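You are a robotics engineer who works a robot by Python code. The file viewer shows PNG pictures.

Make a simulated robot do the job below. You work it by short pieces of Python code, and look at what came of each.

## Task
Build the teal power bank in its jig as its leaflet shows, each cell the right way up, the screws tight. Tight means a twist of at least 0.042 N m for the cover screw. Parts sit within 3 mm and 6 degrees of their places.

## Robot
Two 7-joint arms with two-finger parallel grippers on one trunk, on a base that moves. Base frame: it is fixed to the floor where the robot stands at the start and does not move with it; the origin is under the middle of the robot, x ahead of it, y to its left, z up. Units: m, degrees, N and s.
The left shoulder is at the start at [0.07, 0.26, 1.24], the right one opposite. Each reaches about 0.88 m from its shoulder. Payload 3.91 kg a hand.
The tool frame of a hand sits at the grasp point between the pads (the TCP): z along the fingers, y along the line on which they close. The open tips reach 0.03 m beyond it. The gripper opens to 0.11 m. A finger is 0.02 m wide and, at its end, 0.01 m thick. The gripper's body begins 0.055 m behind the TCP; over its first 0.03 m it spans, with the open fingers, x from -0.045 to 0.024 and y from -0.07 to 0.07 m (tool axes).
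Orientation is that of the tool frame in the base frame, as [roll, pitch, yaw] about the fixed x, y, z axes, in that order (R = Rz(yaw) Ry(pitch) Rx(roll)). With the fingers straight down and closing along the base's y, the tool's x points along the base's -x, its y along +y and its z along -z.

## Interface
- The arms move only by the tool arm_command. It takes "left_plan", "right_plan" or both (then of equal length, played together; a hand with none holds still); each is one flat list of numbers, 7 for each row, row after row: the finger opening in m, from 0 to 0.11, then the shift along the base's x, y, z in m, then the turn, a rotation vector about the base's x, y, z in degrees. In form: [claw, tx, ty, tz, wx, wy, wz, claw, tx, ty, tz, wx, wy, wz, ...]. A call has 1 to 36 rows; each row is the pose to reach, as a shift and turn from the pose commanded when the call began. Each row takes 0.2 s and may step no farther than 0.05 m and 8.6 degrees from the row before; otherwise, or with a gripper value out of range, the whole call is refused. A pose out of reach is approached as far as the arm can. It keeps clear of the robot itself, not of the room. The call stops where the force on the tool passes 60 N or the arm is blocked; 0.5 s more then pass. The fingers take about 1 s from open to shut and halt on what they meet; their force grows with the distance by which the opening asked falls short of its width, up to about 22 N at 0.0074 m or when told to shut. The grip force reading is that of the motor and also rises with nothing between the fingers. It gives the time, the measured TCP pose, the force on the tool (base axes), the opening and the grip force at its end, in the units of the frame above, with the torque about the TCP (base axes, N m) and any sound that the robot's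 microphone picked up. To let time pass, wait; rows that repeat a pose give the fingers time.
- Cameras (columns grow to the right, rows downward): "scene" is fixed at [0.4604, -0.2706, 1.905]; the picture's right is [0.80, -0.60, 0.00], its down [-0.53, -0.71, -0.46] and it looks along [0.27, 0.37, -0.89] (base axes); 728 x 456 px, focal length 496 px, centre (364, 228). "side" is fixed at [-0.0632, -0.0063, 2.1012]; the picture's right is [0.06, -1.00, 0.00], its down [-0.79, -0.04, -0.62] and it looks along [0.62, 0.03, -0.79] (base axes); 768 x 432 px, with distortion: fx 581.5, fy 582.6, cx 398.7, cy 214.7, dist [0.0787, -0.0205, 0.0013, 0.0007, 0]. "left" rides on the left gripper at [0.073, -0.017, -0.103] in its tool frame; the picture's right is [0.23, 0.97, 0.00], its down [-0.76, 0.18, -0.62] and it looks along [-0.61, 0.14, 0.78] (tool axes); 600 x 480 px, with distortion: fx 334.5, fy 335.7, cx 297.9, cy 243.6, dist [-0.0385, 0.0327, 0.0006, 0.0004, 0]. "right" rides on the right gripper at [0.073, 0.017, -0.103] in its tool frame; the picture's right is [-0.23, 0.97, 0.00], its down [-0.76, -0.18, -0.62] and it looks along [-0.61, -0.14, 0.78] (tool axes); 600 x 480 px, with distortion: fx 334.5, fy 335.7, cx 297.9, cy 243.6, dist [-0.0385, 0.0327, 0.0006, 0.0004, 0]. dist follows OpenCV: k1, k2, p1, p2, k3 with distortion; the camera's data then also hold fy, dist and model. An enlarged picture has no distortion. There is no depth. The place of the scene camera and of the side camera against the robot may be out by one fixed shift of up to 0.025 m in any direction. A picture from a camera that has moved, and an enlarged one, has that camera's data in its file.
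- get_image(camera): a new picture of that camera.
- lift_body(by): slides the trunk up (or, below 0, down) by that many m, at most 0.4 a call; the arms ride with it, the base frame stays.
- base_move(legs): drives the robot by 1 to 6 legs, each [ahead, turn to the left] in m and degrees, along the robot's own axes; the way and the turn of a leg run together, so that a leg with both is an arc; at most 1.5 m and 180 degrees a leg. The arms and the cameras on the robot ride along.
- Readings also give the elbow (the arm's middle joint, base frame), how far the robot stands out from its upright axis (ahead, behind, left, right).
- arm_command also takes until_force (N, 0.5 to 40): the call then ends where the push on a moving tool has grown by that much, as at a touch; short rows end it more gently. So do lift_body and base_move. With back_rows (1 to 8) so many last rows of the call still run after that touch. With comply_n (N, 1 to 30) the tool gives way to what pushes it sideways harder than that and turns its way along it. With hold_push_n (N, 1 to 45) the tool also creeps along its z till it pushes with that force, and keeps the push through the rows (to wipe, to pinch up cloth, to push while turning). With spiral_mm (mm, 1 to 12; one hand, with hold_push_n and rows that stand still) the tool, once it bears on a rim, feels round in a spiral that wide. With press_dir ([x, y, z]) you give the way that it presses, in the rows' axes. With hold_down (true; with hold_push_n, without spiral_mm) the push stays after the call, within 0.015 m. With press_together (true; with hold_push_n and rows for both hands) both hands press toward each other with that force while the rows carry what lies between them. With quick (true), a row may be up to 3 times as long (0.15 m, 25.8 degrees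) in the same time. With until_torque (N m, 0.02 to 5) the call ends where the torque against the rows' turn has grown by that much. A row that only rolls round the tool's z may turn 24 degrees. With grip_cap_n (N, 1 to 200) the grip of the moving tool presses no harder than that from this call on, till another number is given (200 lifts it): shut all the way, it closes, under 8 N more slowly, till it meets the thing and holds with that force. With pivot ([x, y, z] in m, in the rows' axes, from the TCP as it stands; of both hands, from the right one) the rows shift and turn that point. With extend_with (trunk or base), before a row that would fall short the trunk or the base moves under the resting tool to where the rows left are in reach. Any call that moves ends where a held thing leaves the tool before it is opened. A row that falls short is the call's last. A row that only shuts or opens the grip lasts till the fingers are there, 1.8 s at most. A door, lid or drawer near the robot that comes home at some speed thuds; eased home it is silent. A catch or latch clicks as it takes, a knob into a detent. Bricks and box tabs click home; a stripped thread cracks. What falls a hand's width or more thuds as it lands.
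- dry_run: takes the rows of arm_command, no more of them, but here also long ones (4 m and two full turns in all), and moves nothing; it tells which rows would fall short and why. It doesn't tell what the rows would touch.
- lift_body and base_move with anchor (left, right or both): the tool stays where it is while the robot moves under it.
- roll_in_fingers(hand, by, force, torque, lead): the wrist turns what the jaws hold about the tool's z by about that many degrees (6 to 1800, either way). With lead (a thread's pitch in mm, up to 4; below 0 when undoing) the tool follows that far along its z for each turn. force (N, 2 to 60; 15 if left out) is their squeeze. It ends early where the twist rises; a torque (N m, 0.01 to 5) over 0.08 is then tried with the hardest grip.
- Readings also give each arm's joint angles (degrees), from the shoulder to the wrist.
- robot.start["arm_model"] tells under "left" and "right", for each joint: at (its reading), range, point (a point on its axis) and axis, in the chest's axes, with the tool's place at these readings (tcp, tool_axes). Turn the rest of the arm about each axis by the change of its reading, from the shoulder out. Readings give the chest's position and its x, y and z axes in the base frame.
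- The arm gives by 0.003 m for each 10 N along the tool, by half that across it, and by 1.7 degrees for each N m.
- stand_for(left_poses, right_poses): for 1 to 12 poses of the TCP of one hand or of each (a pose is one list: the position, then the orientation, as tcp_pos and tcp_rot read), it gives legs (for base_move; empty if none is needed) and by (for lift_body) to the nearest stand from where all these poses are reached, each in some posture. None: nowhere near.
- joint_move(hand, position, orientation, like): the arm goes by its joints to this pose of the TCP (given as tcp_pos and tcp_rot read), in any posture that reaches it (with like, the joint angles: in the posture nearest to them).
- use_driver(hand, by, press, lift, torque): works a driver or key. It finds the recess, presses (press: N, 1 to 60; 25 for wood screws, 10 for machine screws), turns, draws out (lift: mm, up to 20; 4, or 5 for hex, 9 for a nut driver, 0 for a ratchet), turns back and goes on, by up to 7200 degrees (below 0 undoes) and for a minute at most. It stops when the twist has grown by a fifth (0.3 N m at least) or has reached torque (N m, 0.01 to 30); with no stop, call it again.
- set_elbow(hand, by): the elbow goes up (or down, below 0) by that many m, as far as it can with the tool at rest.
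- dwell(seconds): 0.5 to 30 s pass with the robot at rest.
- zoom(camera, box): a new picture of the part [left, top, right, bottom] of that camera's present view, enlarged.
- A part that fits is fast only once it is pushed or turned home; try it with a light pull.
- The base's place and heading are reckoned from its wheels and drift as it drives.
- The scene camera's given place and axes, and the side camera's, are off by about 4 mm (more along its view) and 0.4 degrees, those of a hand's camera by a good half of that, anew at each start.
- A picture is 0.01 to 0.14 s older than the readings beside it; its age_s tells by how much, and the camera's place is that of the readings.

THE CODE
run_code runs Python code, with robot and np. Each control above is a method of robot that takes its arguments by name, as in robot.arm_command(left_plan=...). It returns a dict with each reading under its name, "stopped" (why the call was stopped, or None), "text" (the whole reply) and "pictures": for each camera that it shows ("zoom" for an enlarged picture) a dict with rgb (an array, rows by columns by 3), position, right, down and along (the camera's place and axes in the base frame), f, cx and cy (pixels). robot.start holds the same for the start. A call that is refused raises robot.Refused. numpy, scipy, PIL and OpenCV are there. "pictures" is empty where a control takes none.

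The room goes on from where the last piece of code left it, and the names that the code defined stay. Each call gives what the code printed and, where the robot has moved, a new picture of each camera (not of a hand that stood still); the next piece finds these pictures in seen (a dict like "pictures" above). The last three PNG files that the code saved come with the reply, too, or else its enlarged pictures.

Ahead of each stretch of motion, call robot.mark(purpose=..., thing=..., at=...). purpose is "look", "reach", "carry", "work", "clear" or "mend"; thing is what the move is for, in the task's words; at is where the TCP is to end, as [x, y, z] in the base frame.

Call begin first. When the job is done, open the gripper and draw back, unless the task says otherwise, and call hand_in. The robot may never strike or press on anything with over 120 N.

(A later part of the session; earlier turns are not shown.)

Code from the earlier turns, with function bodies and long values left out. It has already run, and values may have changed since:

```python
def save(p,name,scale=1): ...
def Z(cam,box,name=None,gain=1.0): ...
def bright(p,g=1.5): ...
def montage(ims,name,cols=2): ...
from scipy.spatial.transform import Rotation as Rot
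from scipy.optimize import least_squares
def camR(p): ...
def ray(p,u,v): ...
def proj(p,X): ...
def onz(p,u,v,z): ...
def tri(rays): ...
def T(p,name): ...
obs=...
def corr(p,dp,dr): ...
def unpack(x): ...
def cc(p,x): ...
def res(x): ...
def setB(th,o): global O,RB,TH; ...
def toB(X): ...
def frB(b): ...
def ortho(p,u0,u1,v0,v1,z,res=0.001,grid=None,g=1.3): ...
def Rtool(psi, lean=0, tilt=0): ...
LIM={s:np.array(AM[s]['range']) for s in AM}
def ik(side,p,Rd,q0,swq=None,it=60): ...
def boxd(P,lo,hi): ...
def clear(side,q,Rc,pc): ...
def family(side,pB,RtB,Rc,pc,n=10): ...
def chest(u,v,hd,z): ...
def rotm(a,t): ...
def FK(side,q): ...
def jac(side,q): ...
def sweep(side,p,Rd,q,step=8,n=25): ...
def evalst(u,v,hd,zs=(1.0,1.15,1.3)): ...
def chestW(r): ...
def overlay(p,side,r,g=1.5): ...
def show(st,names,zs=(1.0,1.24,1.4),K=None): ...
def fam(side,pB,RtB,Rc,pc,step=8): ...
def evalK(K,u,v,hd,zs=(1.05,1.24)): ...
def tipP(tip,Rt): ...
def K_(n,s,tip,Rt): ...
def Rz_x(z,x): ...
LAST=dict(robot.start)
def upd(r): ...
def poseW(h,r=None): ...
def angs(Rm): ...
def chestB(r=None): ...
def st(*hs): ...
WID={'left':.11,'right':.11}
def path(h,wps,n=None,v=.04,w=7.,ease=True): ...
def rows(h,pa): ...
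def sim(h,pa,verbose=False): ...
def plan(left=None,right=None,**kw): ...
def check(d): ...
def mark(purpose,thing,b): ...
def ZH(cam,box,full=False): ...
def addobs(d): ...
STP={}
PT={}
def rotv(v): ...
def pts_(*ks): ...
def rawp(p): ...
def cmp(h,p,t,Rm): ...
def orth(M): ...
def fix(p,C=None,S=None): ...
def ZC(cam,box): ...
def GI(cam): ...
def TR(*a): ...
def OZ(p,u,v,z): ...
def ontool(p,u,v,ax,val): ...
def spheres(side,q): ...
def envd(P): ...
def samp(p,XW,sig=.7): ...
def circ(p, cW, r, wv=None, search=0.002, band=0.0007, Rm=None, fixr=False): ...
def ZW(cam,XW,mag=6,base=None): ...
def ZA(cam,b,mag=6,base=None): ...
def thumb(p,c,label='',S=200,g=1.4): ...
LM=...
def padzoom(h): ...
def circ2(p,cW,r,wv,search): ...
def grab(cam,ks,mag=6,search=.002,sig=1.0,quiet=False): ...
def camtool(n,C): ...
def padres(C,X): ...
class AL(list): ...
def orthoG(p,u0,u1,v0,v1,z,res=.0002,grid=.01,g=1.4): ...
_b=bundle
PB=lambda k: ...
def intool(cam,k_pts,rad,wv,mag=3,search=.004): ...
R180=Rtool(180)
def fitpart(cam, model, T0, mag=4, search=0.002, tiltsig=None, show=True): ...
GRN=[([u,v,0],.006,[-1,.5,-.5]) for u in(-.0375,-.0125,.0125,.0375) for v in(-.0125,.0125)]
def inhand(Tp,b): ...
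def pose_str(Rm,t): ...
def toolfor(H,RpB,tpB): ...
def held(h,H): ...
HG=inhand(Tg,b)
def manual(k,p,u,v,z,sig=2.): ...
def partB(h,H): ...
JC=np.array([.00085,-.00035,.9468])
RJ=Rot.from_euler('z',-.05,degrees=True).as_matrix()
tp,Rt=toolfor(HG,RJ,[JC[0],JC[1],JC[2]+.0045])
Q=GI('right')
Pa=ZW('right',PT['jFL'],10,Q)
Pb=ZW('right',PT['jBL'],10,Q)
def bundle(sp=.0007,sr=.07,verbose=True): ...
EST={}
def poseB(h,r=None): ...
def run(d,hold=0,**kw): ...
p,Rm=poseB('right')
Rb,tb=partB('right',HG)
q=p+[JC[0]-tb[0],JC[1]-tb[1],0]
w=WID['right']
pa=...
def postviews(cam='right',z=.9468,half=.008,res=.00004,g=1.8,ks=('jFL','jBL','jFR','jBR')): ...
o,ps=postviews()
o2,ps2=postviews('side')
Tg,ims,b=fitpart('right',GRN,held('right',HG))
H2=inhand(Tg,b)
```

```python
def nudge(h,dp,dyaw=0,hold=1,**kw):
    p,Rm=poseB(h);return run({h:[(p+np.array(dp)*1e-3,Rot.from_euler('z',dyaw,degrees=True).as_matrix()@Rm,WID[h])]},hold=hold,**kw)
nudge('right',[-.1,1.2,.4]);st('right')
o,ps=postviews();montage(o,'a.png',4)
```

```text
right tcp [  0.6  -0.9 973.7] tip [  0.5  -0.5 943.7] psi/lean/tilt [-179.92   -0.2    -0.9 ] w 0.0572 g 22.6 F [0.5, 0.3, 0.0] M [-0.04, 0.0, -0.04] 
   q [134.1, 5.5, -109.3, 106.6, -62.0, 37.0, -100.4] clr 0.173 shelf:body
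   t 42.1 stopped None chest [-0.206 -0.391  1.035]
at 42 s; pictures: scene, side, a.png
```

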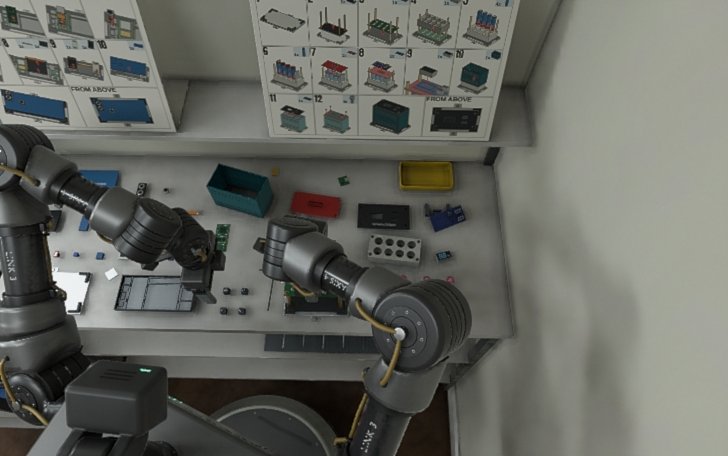

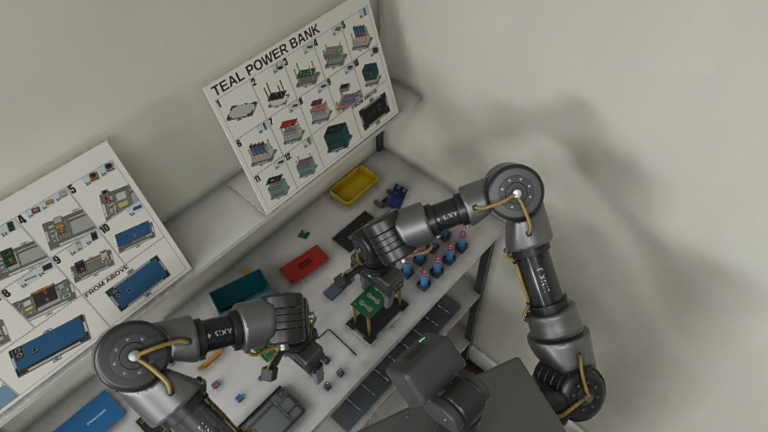

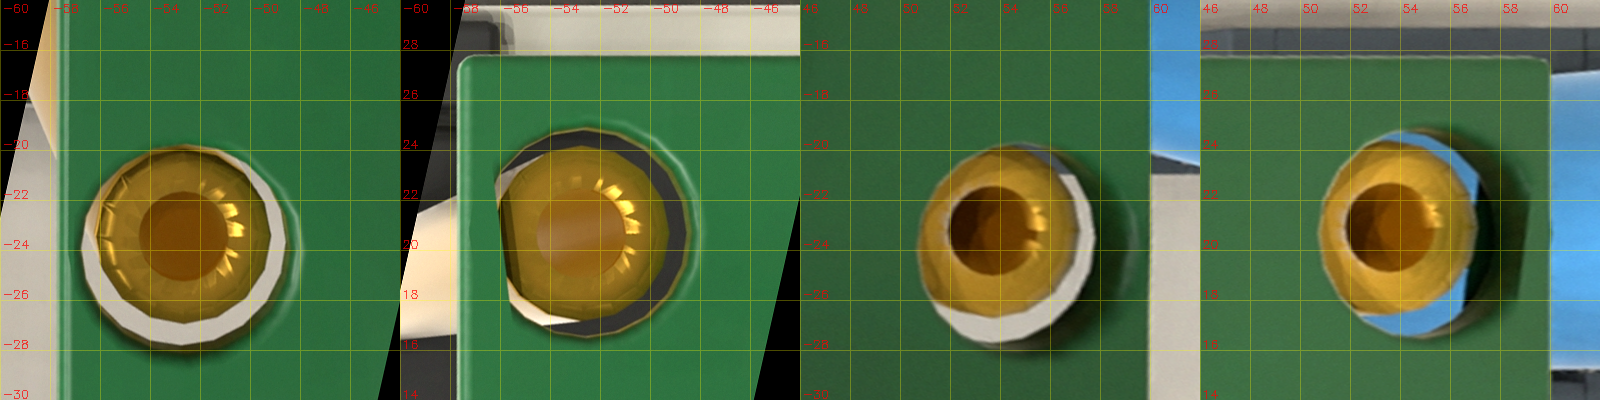

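```python
mark('carry','green board',[.0006,-.0005,.889])
p,Rm=poseB('right');q=p+[0,.0002,0];w=WID['right']
pa=[(q-[0,0,z],Rm,w) for z in(.001,.0025,.005,.009)]+[(q-[0,0,z],Rm,w) for z in np.arange(.014,.080,.005)]+[(q-[0,0,z],Rm,w) for z in np.arange(.081,.092,.002)]
r=run({'right':pa},until_force=6);st('right');print('board',pose_str(*partB('right',HG)))
```

```text
STOPPED: stopped in row 23 (right hand): the force on the tool changed by as much as was asked; the commanded pose now 
right tcp [  1.3  -0.9 892.2] tip [  1.2  -0.5 862.2] psi/lean/tilt [-179.92   -0.2    -0.9 ] w 0.0572 g 21.5 F [0.3, -0.3, 1.6] M [-0.01, 0.0, 0.0] 
   q [125.0, 4.4, -112.0, 110.9, -59.5, 25.2, -96.9] clr 0.095 bench:body
   t 47.2 stopped stopped in row 23 (right hand): the force on the tool changed by as much as was asked; the commanded pose now lies on the row's line, as far along as the tool got chest [-0.206 -0.391  1.035]
board [  1.67  -0.6  867.18] rpy [ 0.14  0.16 -0.05]
at 47 s; pictures: scene, right, side
```

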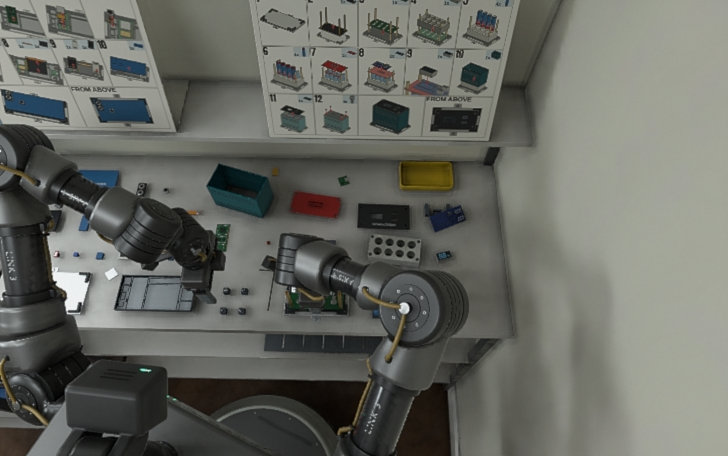

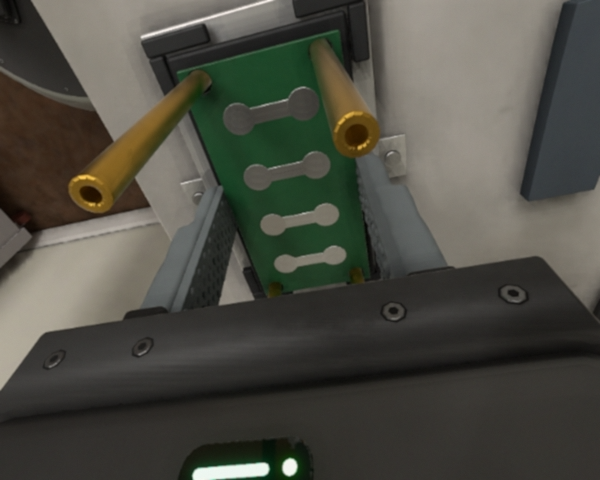

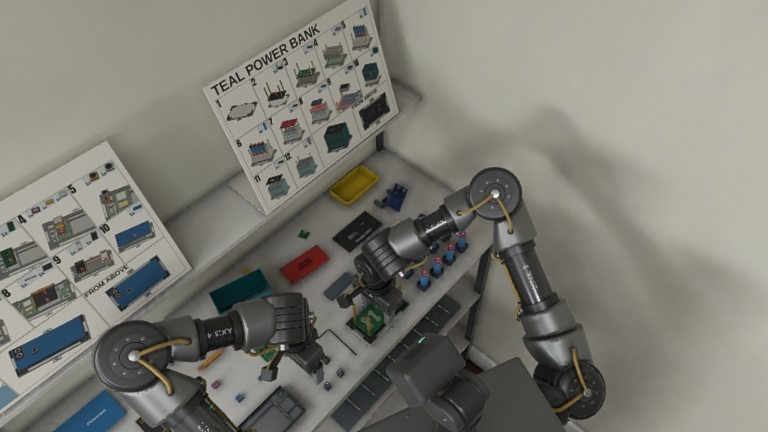

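```python
p,Rm=poseB('right')
hcs=[PB(k) for k in('hc0','hc3','hc4','hc7')];hc=np.mean(hcs,0);dd=hcs[1]+hcs[3]-hcs[0]-hcs[2];hy=np.degrees(np.arctan2(dd[1],dd[0]));print(hc,hy)
mark('clear','green board',p+[0,0,.04])
p1=p+[0,0,.0005]
r=run({'right':[(p1,Rm,.06),(p1,Rm,.076),(p1,Rm,.076),(p+[0,0,.01],Rm,.076),(p+[0,0,.03],Rm,.076)]})
Rh=Rtool(180+hy)
mark('reach','cell holder',[hc[0],hc[1],.888])
d=plan(right=[([0.005,.03,.945],R180,.076),([.03,.095,.95],R180),([hc[0]-.02,hc[1],.945],Rh),([hc[0],hc[1],.92],Rh,.076,.02)]);check(d)
r=run(d);st('right')
for k in('hc0','hc3','hc4','hc7'): LM[k]=(.0098,[1,1,1])
g1,i1=grab('right',['hc0','hc3','hc4','hc7'],4,.003,2.);g2,i2=grab('right',['c0','c1','c2'],4,.003,1.2)
gs,i3=grab('side',['jFL','jBL','jFR','jBR'],10,.002,.8);gs2,i4=grab('scene',['jFL','jBL','jFR','jBR'],10,.002,.8)
montage(i1+i2+i3+i4,'a.png',8)
S8=ZA('scene',[0,.05,.86],5.5);D8=ZA('side',[0,.05,.86],5.5);montage([bright(S8),bright(D8)],'b.png')
```

```text
[0.1705 0.1138 0.8765] -5.955419208183464
sim right 9 rows, worst (0.06, 'shelf:j6', 8) end q [ 124.    5. -132.   75.  -61.   42. -130.] unreached []
dry: every row is in reach
right tcp [170.9 114.8 918.9] tip [170.8 114.7 888.9] psi/lean/tilt [174.18  -0.1    0.1 ] w 0.0756 g 0.1 F [-0.8, 0.4, -0.3] M [0.01, 0.02, 0.03] 
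   q [122.8, 5.8, -130.3, 73.5, -64.1, 41.3, -132.3] clr 0.058 shelf:j6
   t 51.3 stopped None chest [-0.206 -0.391  1.035]
right hc0 d [0.28 0.3 ] r 9.84 rms 0.06 n 48
right hc3 d [0.81 0.42] r 9.84 rms 0.03 n 48
right hc4 d [0.16 0.21] r 9.86 rms 0.04 n 48
right hc7 d [0.74 0.3 ] r 9.84 rms 0.04 n 48
right c0 d [ 0.31 -0.49] r 4.07 rms 0.02 n 48
right c1 d [ 0.94 -0.59] r 4.12 rms 0.16 n 42
right c2 d [0.09 2.28] r 3.94 rms 0.24 n 40
side jFL d [-0.08 -0.05] r 1.70 rms 0.03 n 48
side jBL d [-0.04  0.07] r 1.71 rms 0.04 n 48
side jFR d [0.14 0.19] r 1.70 rms 0.05 n 48
side jBR d [0.08 0.2 ] r 1.69 rms 0.03 n 48
scene jFL d [-0.06  0.04] r 1.75 rms 0.03 n 48
scene jBL d [-0.11  0.03] r 1.74 rms 0.02 n 48
scene jFR d [0.19 0.3 ] r 1.74 rms 0.03 n 48
scene jBR d [0.2  0.31] r 1.73 rms 0.02 n 48
at 51 s; pictures: scene, right, side, a.png, b.png
```

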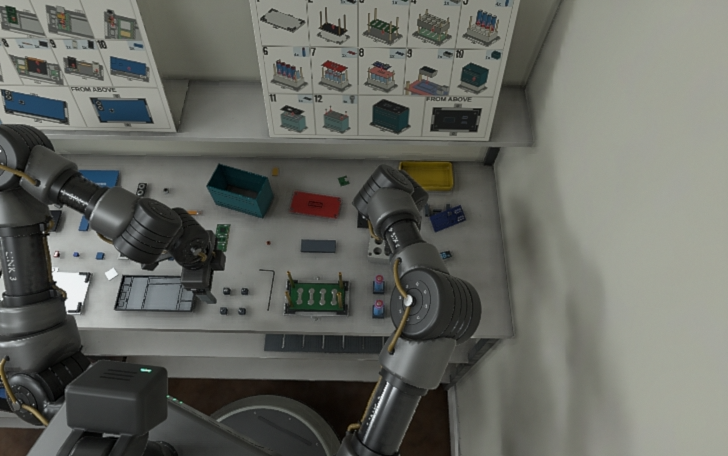

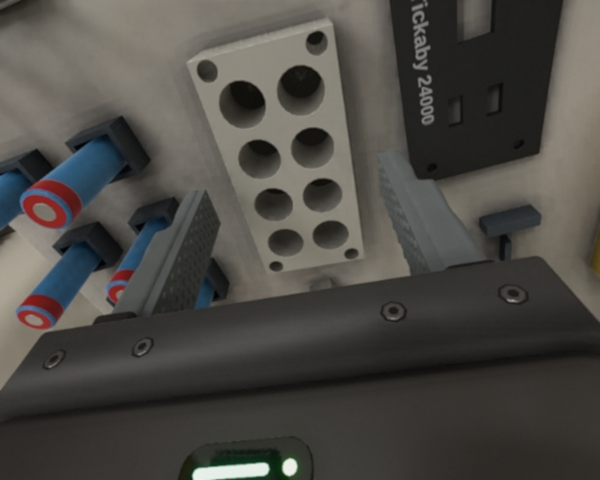

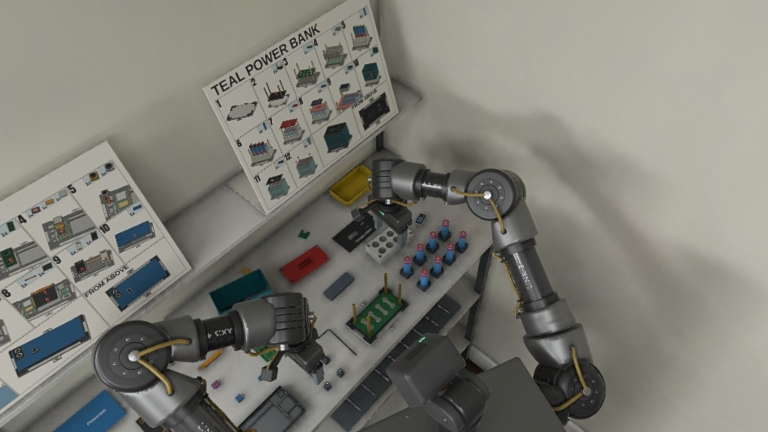

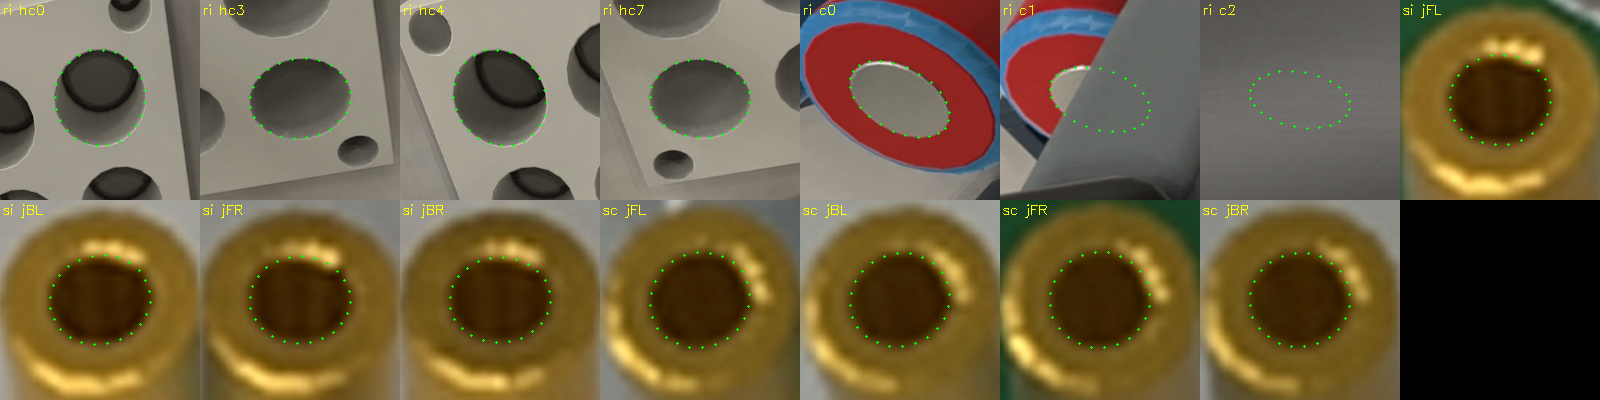

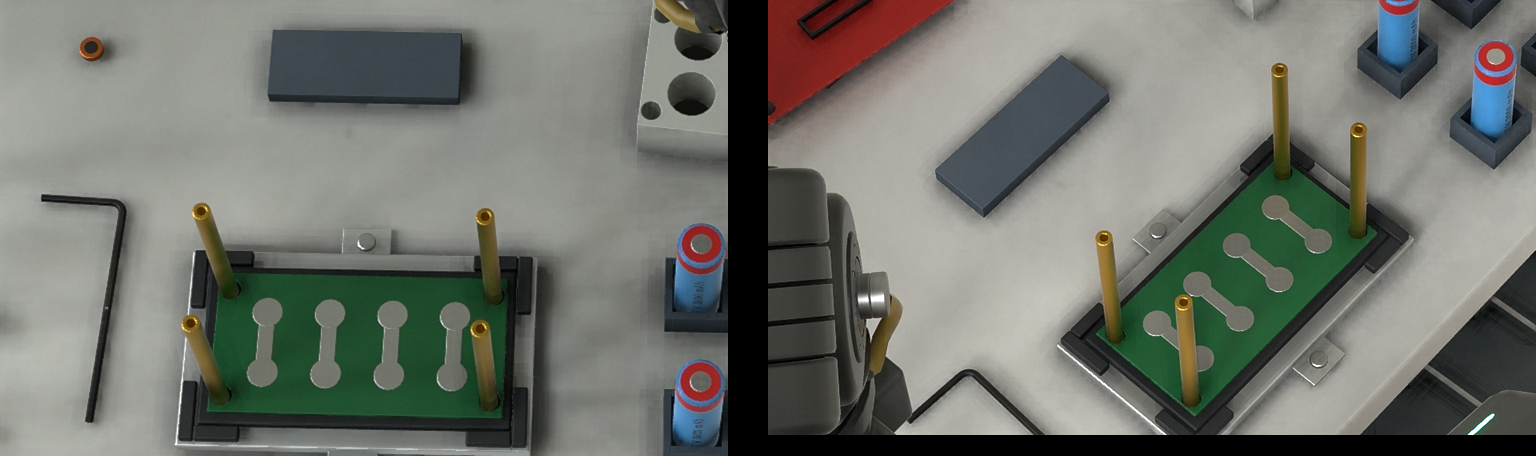

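```python
def rekey(ks):
    for k in ks:
        n=k+'_%d'%len(obs)
        if len(obs.get(k,[]))>=2: obs[n]=obs[k];PT[n]=PT[k].copy()
        obs[k]=[]
JK=['jFL','jBL','jFR','jBR'];rekey(JK);addobs(gs);addobs(gs2);addobs(g1);addobs({'c0':g2['c0']})
addobs({'stBL':[(S8,272.7,29.7),(D8,935-768,173.5)],'stBR':[(S8,462,33),(D8,1062-768,55)],'stFR':[(S8,460,96),(D8,1109-768,92)],'stFL':[(S8,269,93),(D8,984-768,210)]})
for k,(u,v) in dict(n0B=(-.0375,.0125),n0F=(-.0375,-.0125),n2B=(.0125,.0125),n2F=(.0125,-.0125),n3B=(.0375,.0125)).items():
    PT[k]=frB([.001+u,v-.0003,.8615]);LM[k]=(.006,[-1,.5,-.5]);obs[k]=[]
for cam in('scene','side'):
    g,i=grab(cam,['n0B','n2B','n2F','n3B'],9,.002,.5,True);addobs(g)
bundle();pts_(*JK);pts_('stBL','stBR','stFR','stFL');pts_('n0B','n2B','n2F','n3B');st('right')
hcs=[PB(k) for k in('hc0','hc3','hc4','hc7')];hc=np.mean(hcs,0);dd=hcs[1]+hcs[3]-hcs[0]-hcs[2];hy=np.degrees(np.arctan2(dd[1],dd[0]));print(hc,hy)
Rh=Rtool(180+hy);tg=np.array([hc[0],hc[1],.888])
pa=path('right',[(tg,Rh,.07,.012)])
r=run({'right':pa+[(tg,Rh,.06),(tg,Rh,.045)]},hold=2);st('right')
HOL=[([u,v,0],.00984,[1,1,1]) for u in(-.0375,-.0125,.0125,.0375) for v in(-.0125,.0125)]
Th,ims,b=fitpart('right',HOL,(RB@Rot.from_euler('z',hy,degrees=True).as_matrix(),frB(hc)),3);HH=inhand(Th,b);print(pose_str(*HH))
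Q=GI('right');montage([orthoG(Q,.105,.24,.075,.155,hc[2],.00015,.01,1.5)],'a.png',1)
```

```text
chi2 143.7 dof 276 O [0.6056 0.086  0.    ] TH -37.98 ep0 [-0.5207  0.183   0.1705]
scene [  3.21 -11.13  15.07   0.32  -0.13   0.13] +- [1.87 2.11 1.42 0.11 0.1  0.06]
side [-6.97 -5.23 15.9   0.38 -0.04  0.19] +- [2.37 2.29 1.73 0.09 0.09 0.07]
left [ 0.14 -1.03 -3.25 -0.05 -0.    0.05] +- [0.3  0.38 0.85 0.09 0.09 0.07]
right [ 1.44 -0.15 -0.55 -0.14 -0.31  0.38] +- [0.24 0.36 0.75 0.09 0.07 0.06]
stop rms [0.51 0.51 0.45 0.01 0.01 0.02]
jFL [-52.  -22.3 947. ]; jBL [-52.1  21.7 947. ]; jFR [ 53.9 -22.1 946.8]; jBR [ 53.8  21.9 946.7]; 
stBL [-44.8 140.6 854.2]; stBR [ 35.5 140.1 856.5]; stFR [ 35.9 111.3 855.4]; stFL [-43.8 110.6 855.6]; 
n0B [-36.1  12.6 861.9]; n2B [ 13.8  12.3 862.3]; n2F [ 13.9 -12.5 862. ]; n3B [ 38.9  12.4 862. ]; 
right tcp [170.9 114.6 918.1] tip [170.9 114.6 888.1] psi/lean/tilt [174.18  -0.11   0.1 ] w 0.0756 g 0.1 F [-0.8, 0.4, -0.3] M [0.01, 0.02, 0.03] 
   q [122.8, 5.8, -130.3, 73.5, -64.1, 41.3, -132.3] clr 0.058 shelf:j6
   t 51.3 stopped None chest [-0.206 -0.391  1.035]
[0.1705 0.1139 0.8767] -5.888370781474826
right tcp [170.3 113.5 888.9] tip [170.4 113.5 858.9] psi/lean/tilt [174.18   0.3    0.1 ] w 0.0576 g 21.9 F [0.5, 0.4, -0.3] M [-0.08, 0.01, 0.0] 
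   q [120.2, 6.3, -129.8, 75.4, -62.8, 37.6, -130.3] clr 0.062 shelf:j6
   t 53.8 stopped None chest [-0.206 -0.391  1.035]
fit n 8 rms px 0.11
[-1.14 -0.15 13.2 ] rpy [-179.77   -0.3   179.96]
at 54 s; pictures: scene, right, side, a.png
```

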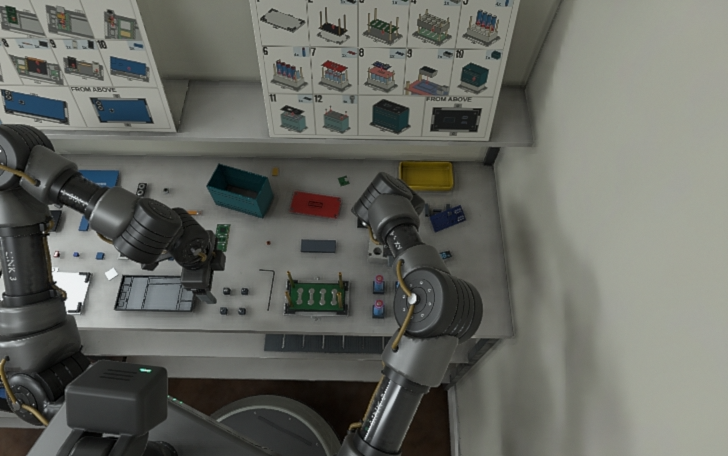

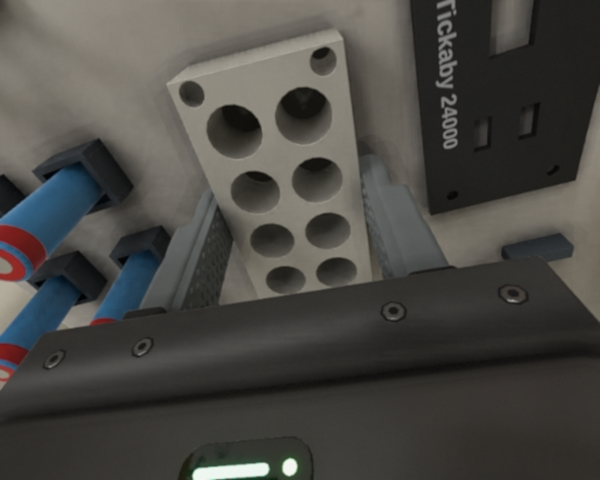

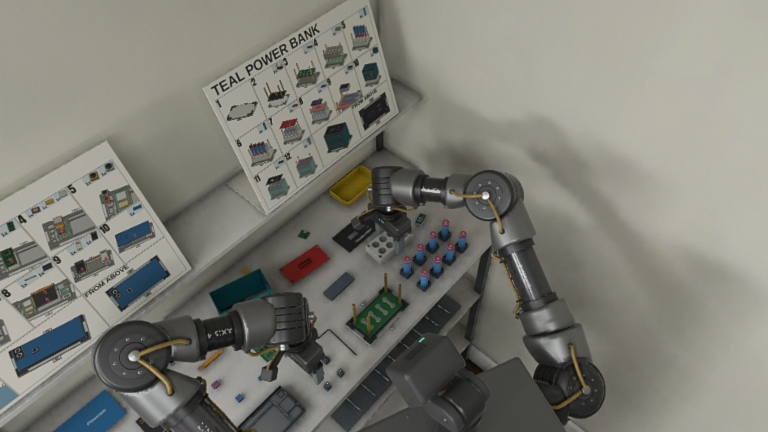

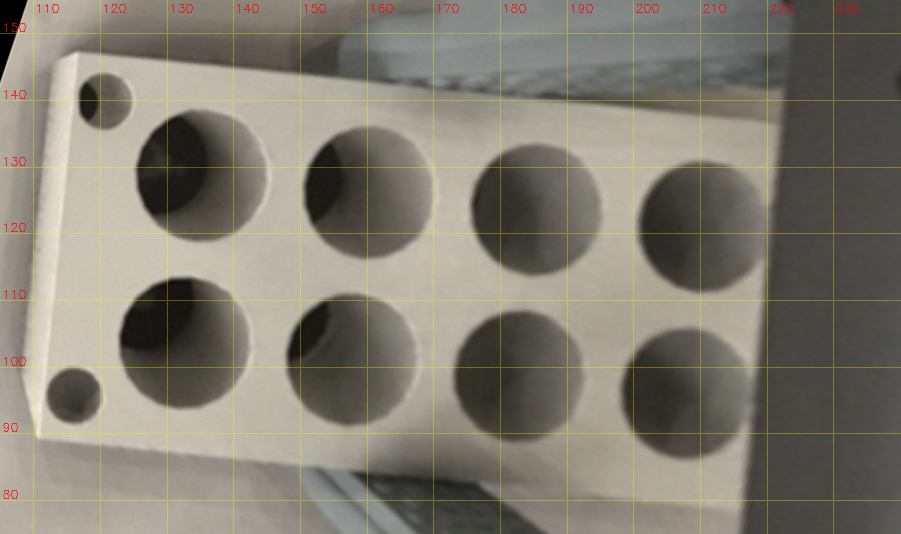

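```python
def jigpose():
    P_=[PB(k) for k in JK];c=np.mean(P_,0);dd=P_[2]+P_[3]-P_[0]-P_[1]
    return c,Rot.from_euler('z',np.arctan2(dd[1],dd[0])).as_matrix()
JC,RJ=jigpose();print(JC,Rot.from_matrix(RJ).as_euler('xyz',degrees=True))
tp,Rt=toolfor(HH,RJ,[JC[0],JC[1],JC[2]+.028+.005]);print(tp,angs(Rt))
mark('carry','cell holder',[tp[0],tp[1],.903])
p,Rm=poseB('right')
d=plan(right=[(p+[0,0,.02],Rm,None,.015),([p[0]-.01,p[1],.985],Rm),([.09,.07,tp[2]+.025],Rt),(tp+[0,0,.022],Rt),(tp,Rt,None,.008)],v=.038);check(d)
r=run(d,hold=1);st('right')
Th,ims,b=fitpart('right',HOL,held('right',HH),3);HH=inhand(Th,b);print(pose_str(*HH));print('holder',pose_str(*partB('right',HH)))
Qa=ZA('right',[-.05,0,.94],2.2);Qb=ZA('right',[-.003,.125,.855],3.5);D9=ZA('side',[-.01,0,.95],9)
montage([bright(Qa),bright(Qb),bright(D9),bright(ZA('scene',[0,-.02,.95],8))],'a.png',2)
```

```text
[ 0.0009 -0.0002  0.9469] [0.     0.     0.1155]
[-0.0003  0.      0.9931] [-179.9266    0.3018    0.2296]
sim right 13 rows, worst (0.059, 'shelf:j6', 2) end q [ 134.    5. -106.  103.  -68.   40. -104.] unreached []
dry: every row is in reach
right tcp [ -1.3   0.6 992.8] tip [ -1.2   0.5 962.8] psi/lean/tilt [179.88   0.2    0.1 ] w 0.0576 g 22.4 F [0.4, -0.3, -0.8] M [0.02, 0.03, 0.02] 
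   q [133.7, 5.0, -105.9, 103.2, -68.0, 39.7, -103.7] clr 0.166 shelf:body
   t 56.8 stopped None chest [-0.206 -0.391  1.035]
fit n 8 rms px 0.15
[-1.11 -0.12 13.18] rpy [-179.66   -0.25  179.94]
holder [ -0.17   0.43 979.59] rpy [ 0.24  0.05 -0.06]
at 57 s; pictures: scene, right, side, a.png
```

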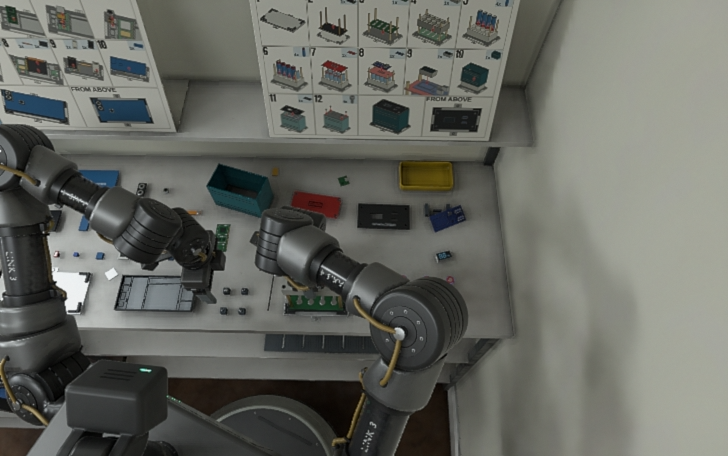

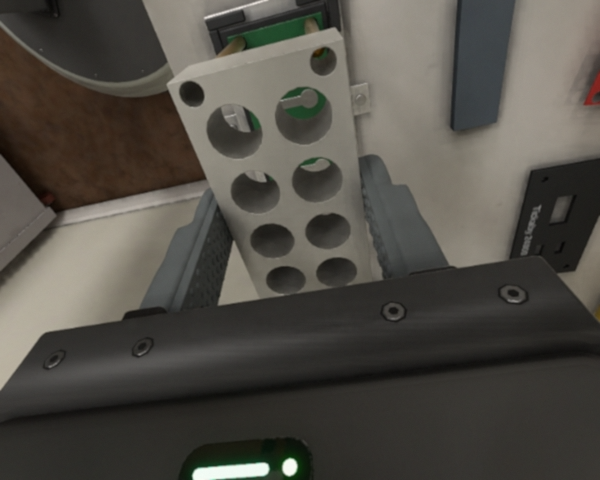

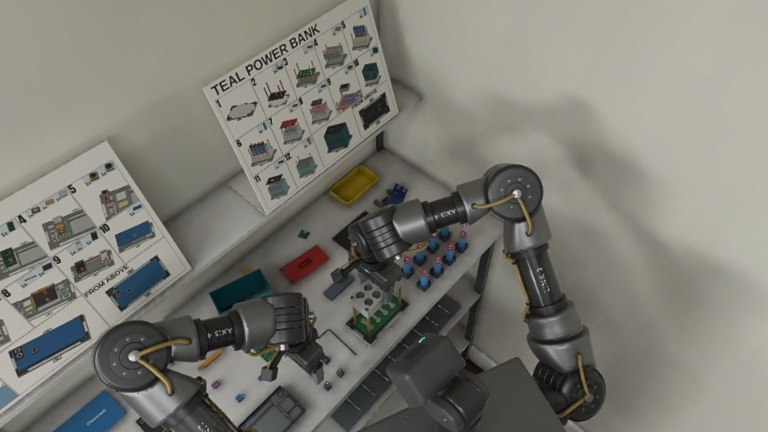

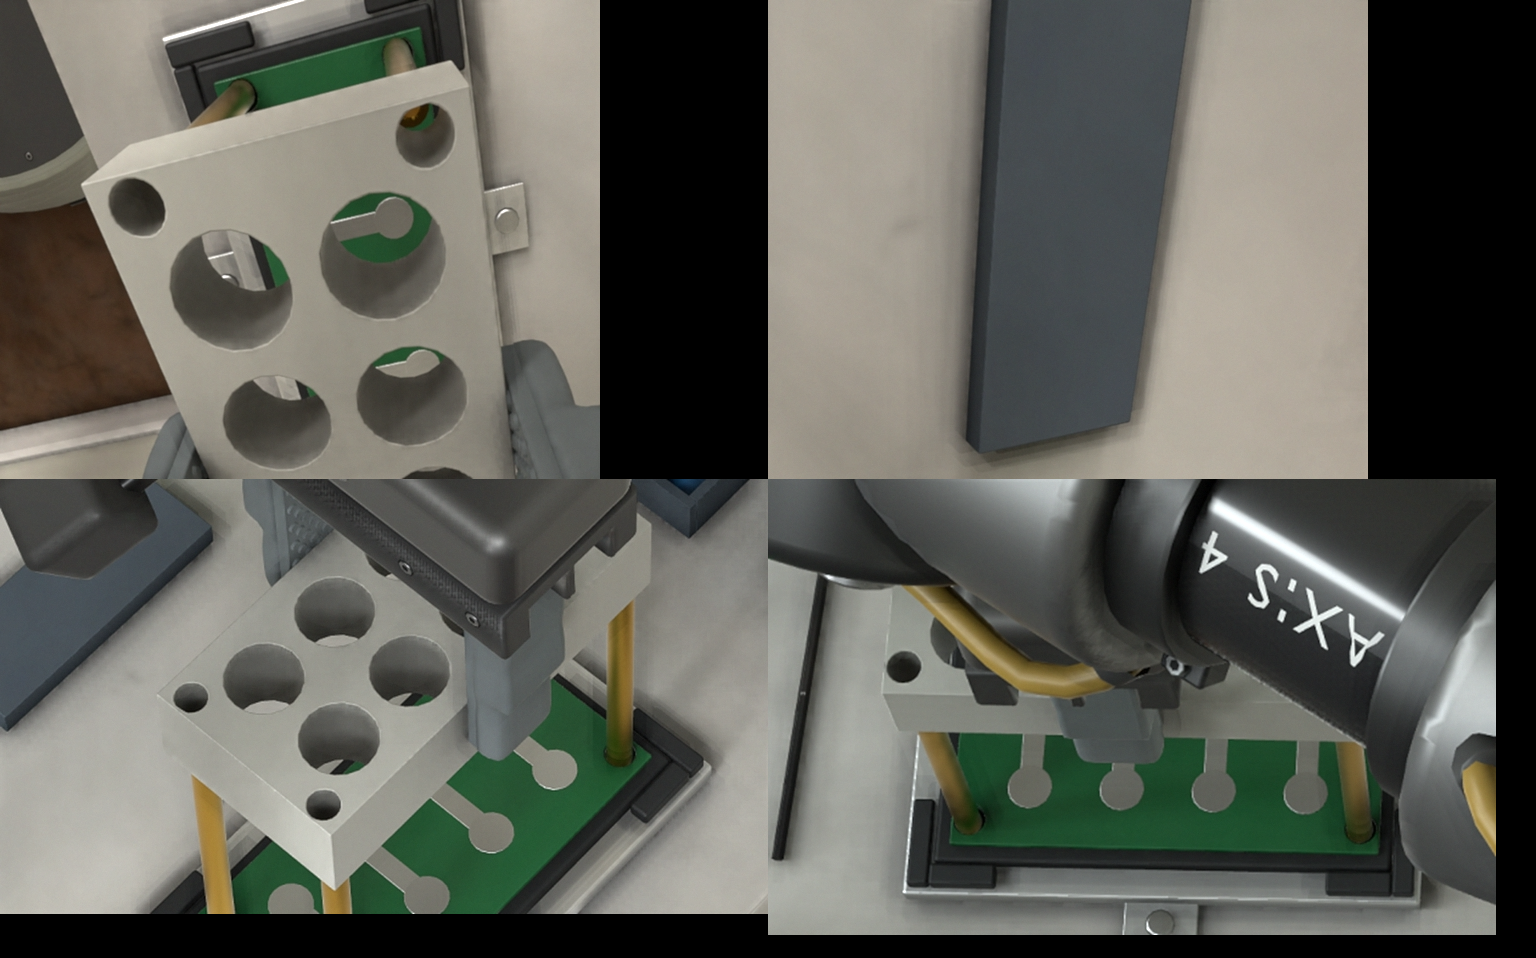

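```python
g1,i1=grab('right',['n2B','boltB'],6,.003,1.5);addobs({'n2B':g1['n2B']});g1['boltB'][0][0]['sig']=3;addobs({'boltB':g1['boltB']})
Qb['sig']=1.5;addobs({'stFR':[(Qb,980-768,452.5)],'stBR':[(Qb,1130.5-768,421.5)]})
bundle(verbose=False);st('right');print('holder',pose_str(*partB('right',HH)))
Rb,tb=partB('right',HH);ims=[]
for cam,xs in(('side',[(-.0375,.0125,.00984),(-.0375,-.0125,.00984),(-.0125,.0125,.00984),(-.0125,-.0125,.00984),(-.053,.022,.00415),(-.053,-.022,.00415)]),('scene',[(-.053,-.022,.00415)])):
    b=GI(cam)
    for u,v,rad in xs:
        X=frB(tb+Rb@[u,v,0]);p=ZW(cam,X,10,b);c=circ2(p,X,rad,[1,1,1],.002);print(cam,np.round((toB(c['X'])-toB(X))*1e3,2),round(c['r']*1e3,2));ims.append(thumb(p,c))
o,ps=postviews(ks=['jBL']);montage(i1+ims,'a.png',5);montage(o,'b.png',1)
```

```text
right n2B d [-0.1  -0.96] r 6.21 rms 0.32 n 37
right boltB d [-0.23  0.04] r 3.83 rms 0.09 n 46
right tcp [ -1.1   1.2 992. ] tip [ -1.    1.1 962. ] psi/lean/tilt [179.86   0.21   0.1 ] w 0.0576 g 22.4 F [0.4, -0.3, -0.8] M [0.02, 0.03, 0.02] 
   q [133.7, 5.0, -105.9, 103.2, -68.0, 39.7, -103.7] clr 0.166 shelf:body
   t 56.8 stopped None chest [-0.206 -0.391  1.035]
holder [  0.08   1.01 978.83] rpy [ 0.24  0.04 -0.08]
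side [ 0.41 -0.17  0.  ] 9.78
side [ 0.44 -0.13  0.  ] 9.79
side [ 0.33 -0.25  0.  ] 9.79
side [ 0.4  -0.19  0.  ] 9.78
side [ 0.45 -0.02  0.  ] 4.1
side [ 0.47 -0.11  0.  ] 4.12
scene [-0.22 -0.13  0.  ] 4.13
at 57 s; pictures: a.png, b.png
```

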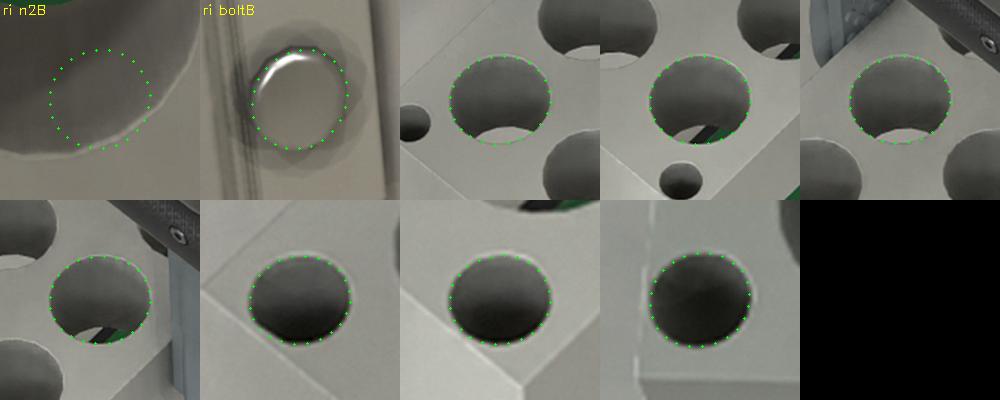

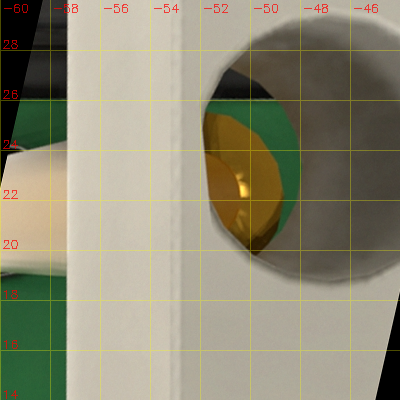

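```python
obs['n2B']=[o for o in obs['n2B'] if o[0]['name']!='right']
PT['n1B']=(PT['n0B']+PT['n2B'])/2;LM['n1B']=LM['n0B'];obs['n1B']=[]
for cam,p in(('scene',S8),('side',D8)):
    c=circ2(fix(p),PT['n1B'],.006,LM['n1B'][1],.001);obs['n1B'].append((p,*c['uv']))
def circles(cam,items,mag=10,search=.002,ims=None,b=None):
    b=b or GI(cam);out=[]
    for X,rad,wv in items:
        p=ZW(cam,X,mag,b);c=circ2(p,X,rad,wv,search) if p is not None else None
        ok=c is not None and c['rms']<.0001 and c['n']>=28 and abs(c['r']-rad)<.00025
        out.append((p,c) if ok else None)
        if ims is not None and c is not None: ims.append(thumb(p,c,cam[:2]+('' if ok else ' BAD')))
    return out
def holderfixed():
    Rb,tb=partB('right',HH);ob=[]
    for cam,xs in(('side',[(-.0375,.0125,.00984),(-.0375,-.0125,.00984),(-.0125,.0125,.00984),(-.0125,-.0125,.00984),(-.053,.022,.00415),(-.053,-.022,.00415)]),('scene',[(-.053,-.022,.00415)])):
        for x,o in zip(xs,circles(cam,[(frB(tb+Rb@[u,v,0]),rad,[1,1,1]) for u,v,rad in xs])):
            if o: ob.append((np.array([x[0],x[1],0]),o[0],o[1]['uv']))
    f=lambda z:np.concatenate([proj(p,frB(tb+z[:3]+rotv(np.array([0,0,z[3]]))@Rb@x))[0]-uv for x,p,uv in ob]+[z[2:3]/.002,z[3:]/.002])
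    z=least_squares(f,np.zeros(4),x_scale=1e-3).x;print('fixed cams: holder',pose_str(rotv(np.array([0,0,z[3]]))@Rb,tb+z[:3]),len(ob));return tb+z[:3]
def locate(h,ks,mag=6,sig=1.5,search=.003,ims=None):
    n=0
    for k,o in zip(ks,circles(h,[(PT[k],*LM[k]) for k in ks],mag,search,ims)):
        if o: o[0]['sig']=sig;obs[k].append((o[0],*o[1]['uv']));n+=1
    if n: bundle(verbose=False)
    print('located by',n,'of',len(ks));return n
LM['boltB']=(.0038,None)
locate('right',['n1B']);print('holder',pose_str(*partB('right',HH)));t=holderfixed()
JC,RJ=jigpose();tb=(t+partB('right',HH)[1])/2
nudge('right',[(JC[0]-tb[0])*1e3,(JC[1]-tb[1])*1e3+.15,-3],.15)
locate('right',['n1B','boltB']);print('holder',pose_str(*partB('right',HH)));t=holderfixed();print(JC)
o,ps=postviews(ks=['jBL']);montage(o,'b.png',1)
```

```text
located by 1 of 1
holder [ -0.09   0.52 979.49] rpy [ 0.24  0.05 -0.07]
fixed cams: holder [  0.11   0.51 979.69] rpy [ 0.24  0.05 -0.09] 7
located by 2 of 2
holder [  1.1   -0.38 976.  ] rpy [ 0.24  0.05 -0.05]
fixed cams: holder [  1.08  -0.36 977.07] rpy [ 0.24  0.05 -0.07] 7
[ 0.0009 -0.0002  0.9469]
at 57 s; pictures: scene, side, b.png
```

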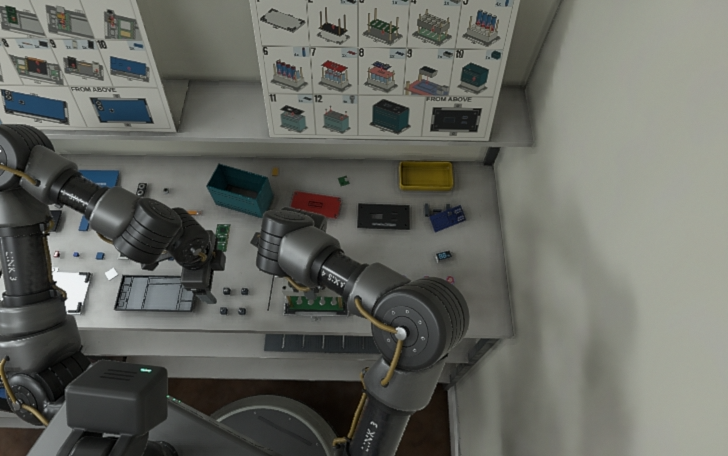

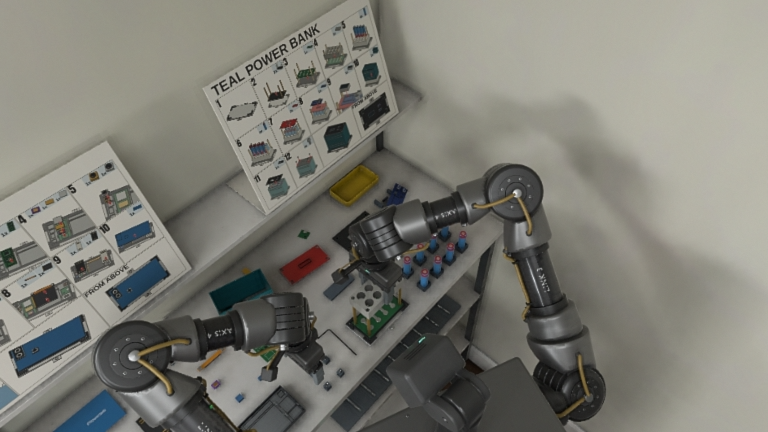

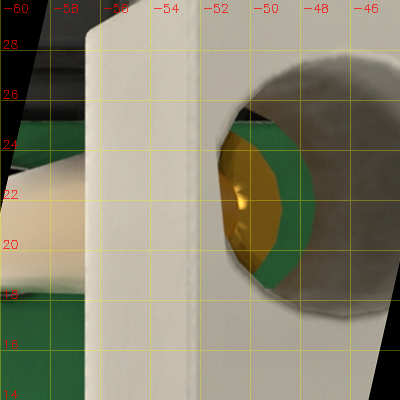

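```python
def descend(h,dz,dxy=(0,0),first=(.001,.0025,.005,.009),slow=.008,uf=6,**kw):
    p,Rm=poseB(h);q=p+[dxy[0]*1e-3,dxy[1]*1e-3,0];w=WID[h]
    zs=[z for z in first if z<dz];z=zs[-1] if zs else 0
    while z<dz-1e-6:
        z=min(dz,z+(.005 if z+.005<=dz-slow else .002));zs.append(z)
    return run({h:[(q-[0,0,z],Rm,w) for z in zs]},until_force=uf,**kw)
mark('carry','cell holder',[0,0,.903])
r=descend('right',.091,(-.1,.15));st('right');print('holder',pose_str(*partB('right',HH)))
```

```text
STOPPED: stopped in row 24 (right hand): the force on the tool changed by as much as was asked; the commanded pose now 
right tcp [ -0.7  -0.7 901.3] tip [ -0.5  -0.7 871.3] psi/lean/tilt [179.88   0.4    0.1 ] w 0.0576 g 22.1 F [0.5, -0.3, 0.6] M [-0.01, -0.05, 0.02] 
   q [123.9, 4.5, -108.2, 109.2, -64.6, 27.0, -98.3] clr 0.107 bench:body
   t 62.8 stopped stopped in row 24 (right hand): the force on the tool changed by as much as was asked; the commanded pose now lies on the row's line, as far along as the tool got chest [-0.206 -0.391  1.035]
holder [  0.51  -0.82 888.12] rpy [ 0.24 -0.15 -0.06]
at 63 s; pictures: scene, right, side
```

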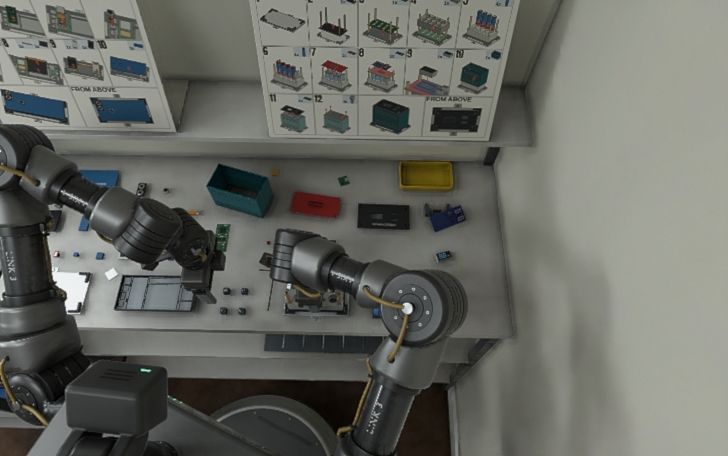

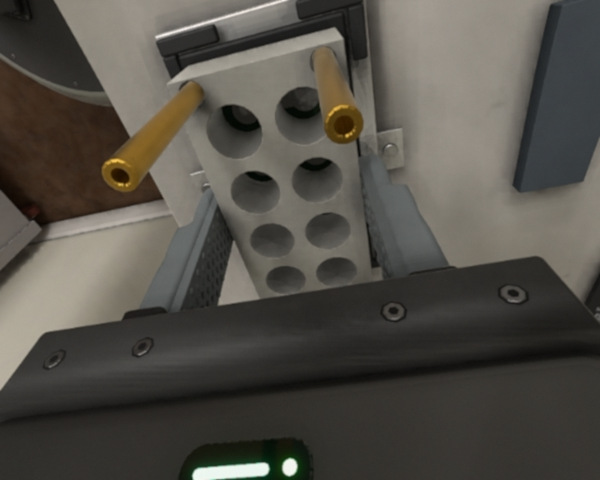

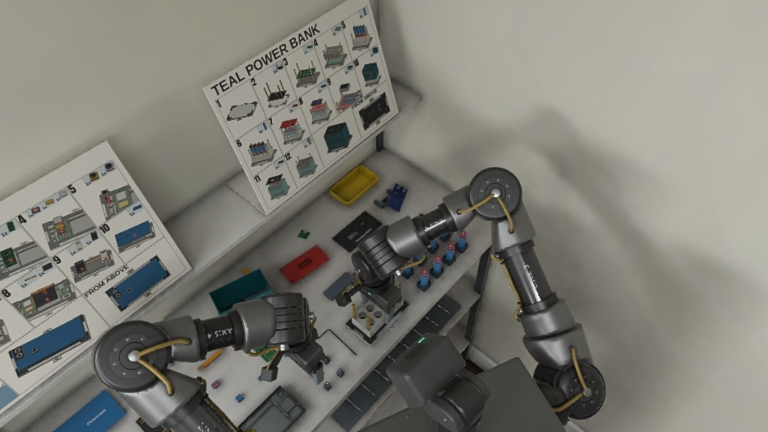

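```python
def interp(p0,R0,p1,R1,n):
    rv=Rot.from_matrix(R1@R0.T).as_rotvec()
    return [(p0+(p1-p0)*f,Rot.from_rotvec(rv*f).as_matrix()@R0) for f in np.linspace(0,1,n+1)[1:]]
def simq(h,q,poses):
    Rc,pc=chestB();w=(9,'');m=999
    for p,Rm in poses:
        q,ok=ik(h,Rc.T@(p-pc),Rc.T@Rm,q,it=15)
        if not ok: return q,(-1,'unreach'),-1
        w=min(w,clear(h,q,Rc,pc));m=min(m,np.min(np.minimum(q-LIM[h][:,0],LIM[h][:,1]-q)))
    return q,w,m
def HO(H,al,ep):
    a=np.array([np.cos(np.radians(al))*np.cos(np.radians(ep)),np.sin(np.radians(al))*np.cos(np.radians(ep)),np.sin(np.radians(ep))])
    RL=Rz_x(-a,[0,0,-1]);side=np.cross(a,[0,0,1]);side/=np.linalg.norm(side);RR=Rz_x(a,side)
    return a,H-a*.045,RR,H+a*.05,RL
qR0,_,_=simq('right',np.array(LAST['right_joint angles']),interp(*poseB('right'),np.array([.185,.025,1.0]),Rtool(90),10));print(np.round(qR0))
qL0,w,m=simq('left',np.array(LAST['left_joint angles']),interp(*poseB('left'),np.array([0,.012,1.0]),R180,10));print(np.round(qL0),w,m)
res=[]
for H in [(-.04,-.04,1.08),(-.08,-.04,1.08),(-.04,0.0,1.08),(-.08,0.0,1.08),(-.04,-.04,1.14),(-.08,-.04,1.14),(0,0,1.08),(0,0.04,1.1),(-.04,.04,1.1)]:
    for al in(130,145,160):
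        for ep in(-25,0,20):
            a,pR,RR,pL,RL=HO(np.array(H),al,ep)
            q1,w1,m1=simq('right',qR0,interp(np.array([.185,.025,1.0]),Rtool(90),pR,RR,8))
            q2,w2,m2=simq('left',qL0,interp(np.array([0,.012,1.0]),R180,pL+a*.035,RL,8))
            res.append((min(w1[0],w2[0]),H,al,ep,w1,round(m1),np.round(q1),w2,round(m2),np.round(q2)))
res.sort(key=lambda x:-x[0])
for x in res[:14]: print('%.3f'%x[0],x[1:4],'%.3f %s'%x[4],x[5],x[6],'%.3f %s'%x[7],x[8],x[9])
```

```text
[ 130.   20. -113.   90.  -82.   37.  -49.]
[ 135.   -4. -108.   92.  -66.   44.  122.] (0.07582248274076056, 'shelf:elbow') 12.03668148682047
0.011 ((-0.08, -0.04, 1.14), 130, -25) 0.011 wall:elbow 4 [130.  35. -69. 140. -52.  -4.  66.] 0.019 shelf:j5 25 [ 73.  47. -75. 117.  19.  46. 104.]
0.003 ((-0.08, 0.0, 1.08), 145, -25) 0.003 wall:elbow 5 [110.  37. -72. 132. -42.   1.  35.] 0.021 bench:elbow 18 [ 71.  54. -84. 121.  23.  38.  90.]
0.003 ((-0.08, -0.04, 1.14), 145, -25) 0.003 wall:elbow 4 [118.  39. -66. 133. -44.   8.  45.] 0.033 shelf:elbow 14 [ 76.  55. -80. 130.  20.  27.  95.]
0.002 ((-0.08, 0.0, 1.08), 160, -25) 0.002 wall:elbow 4 [103.  36. -69. 122. -39.  19.  18.] 0.025 bench:elbow 8 [ 69.  60. -87. 134.  25.  19.  79.]
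0.002 ((-0.04, 0.04, 1.1), 160, -25) 0.002 wall:elbow 4 [104.  36. -69. 110. -43.  28.  11.] 0.030 bench:elbow 16 [ 73.  53. -84. 124.  23.  19.  85.]
-0.000 ((-0.08, -0.04, 1.14), 160, -25) -0.000 wall:elbow 4 [110.  38. -64. 123. -41.  23.  28.] 0.039 shelf:elbow 1 [ 75.  59. -81. 143.  21.   6.  84.]
-0.001 ((-0.08, 0.0, 1.08), 130, -25) 0.010 wall:elbow 4 [120.  32. -75. 140. -50. -15.  58.] -0.001 bench:elbow 26 [ 68.  46. -77. 108.  20.  56. 100.]
-0.002 ((-0.04, 0.04, 1.1), 145, -25) -0.002 wall:elbow 5 [108.  39. -71. 121. -42.  10.  26.] 0.020 shelf:j5 26 [ 72.  47. -80. 111.  21.  40.  95.]
-0.006 ((-0.04, -0.04, 1.14), 130, -25) -0.006 wall:elbow 5 [127.  42. -70. 139. -50.   1.  60.] 0.016 shelf:j5 26 [ 74.  40. -74. 114.  16.  44. 102.]
-0.006 ((-0.08, -0.04, 1.08), 145, -25) -0.006 wall:elbow 5 [113.  40. -71. 139. -41.  -0.  42.] 0.018 bench:elbow 13 [ 70.  55. -85. 129.  21.  32.  86.]
-0.006 ((-0.04, 0.0, 1.08), 130, -25) -0.006 wall:elbow 5 [118.  40. -75. 139. -48. -10.  51.] -0.006 bench:elbow 26 [ 69.  40. -76. 104.  17.  54.  98.]
-0.009 ((-0.04, 0.04, 1.1), 130, -25) 0.005 wall:elbow 5 [116.  37. -75. 130. -48.  -6.  45.] -0.009 shelf:j5 26 [ 69.  38. -71.  97.  16.  60. 103.]
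-0.010 ((-0.08, -0.04, 1.08), 160, -25) -0.010 wall:elbow 4 [105.  40. -69. 129. -37.  17.  24.] 0.013 bench:elbow 2 [ 66.  59. -85. 141.  23.  12.  74.]
-0.012 ((0, 0.04, 1.1), 130, -25) -0.012 wall:elbow 5 [115.  43. -75. 129. -46.  -1.  39.] -0.011 shelf:j5 26 [ 70.  32. -71.  92.  13.  59. 100.]
at 63 s; pictures: none, as the robot has not moved
```

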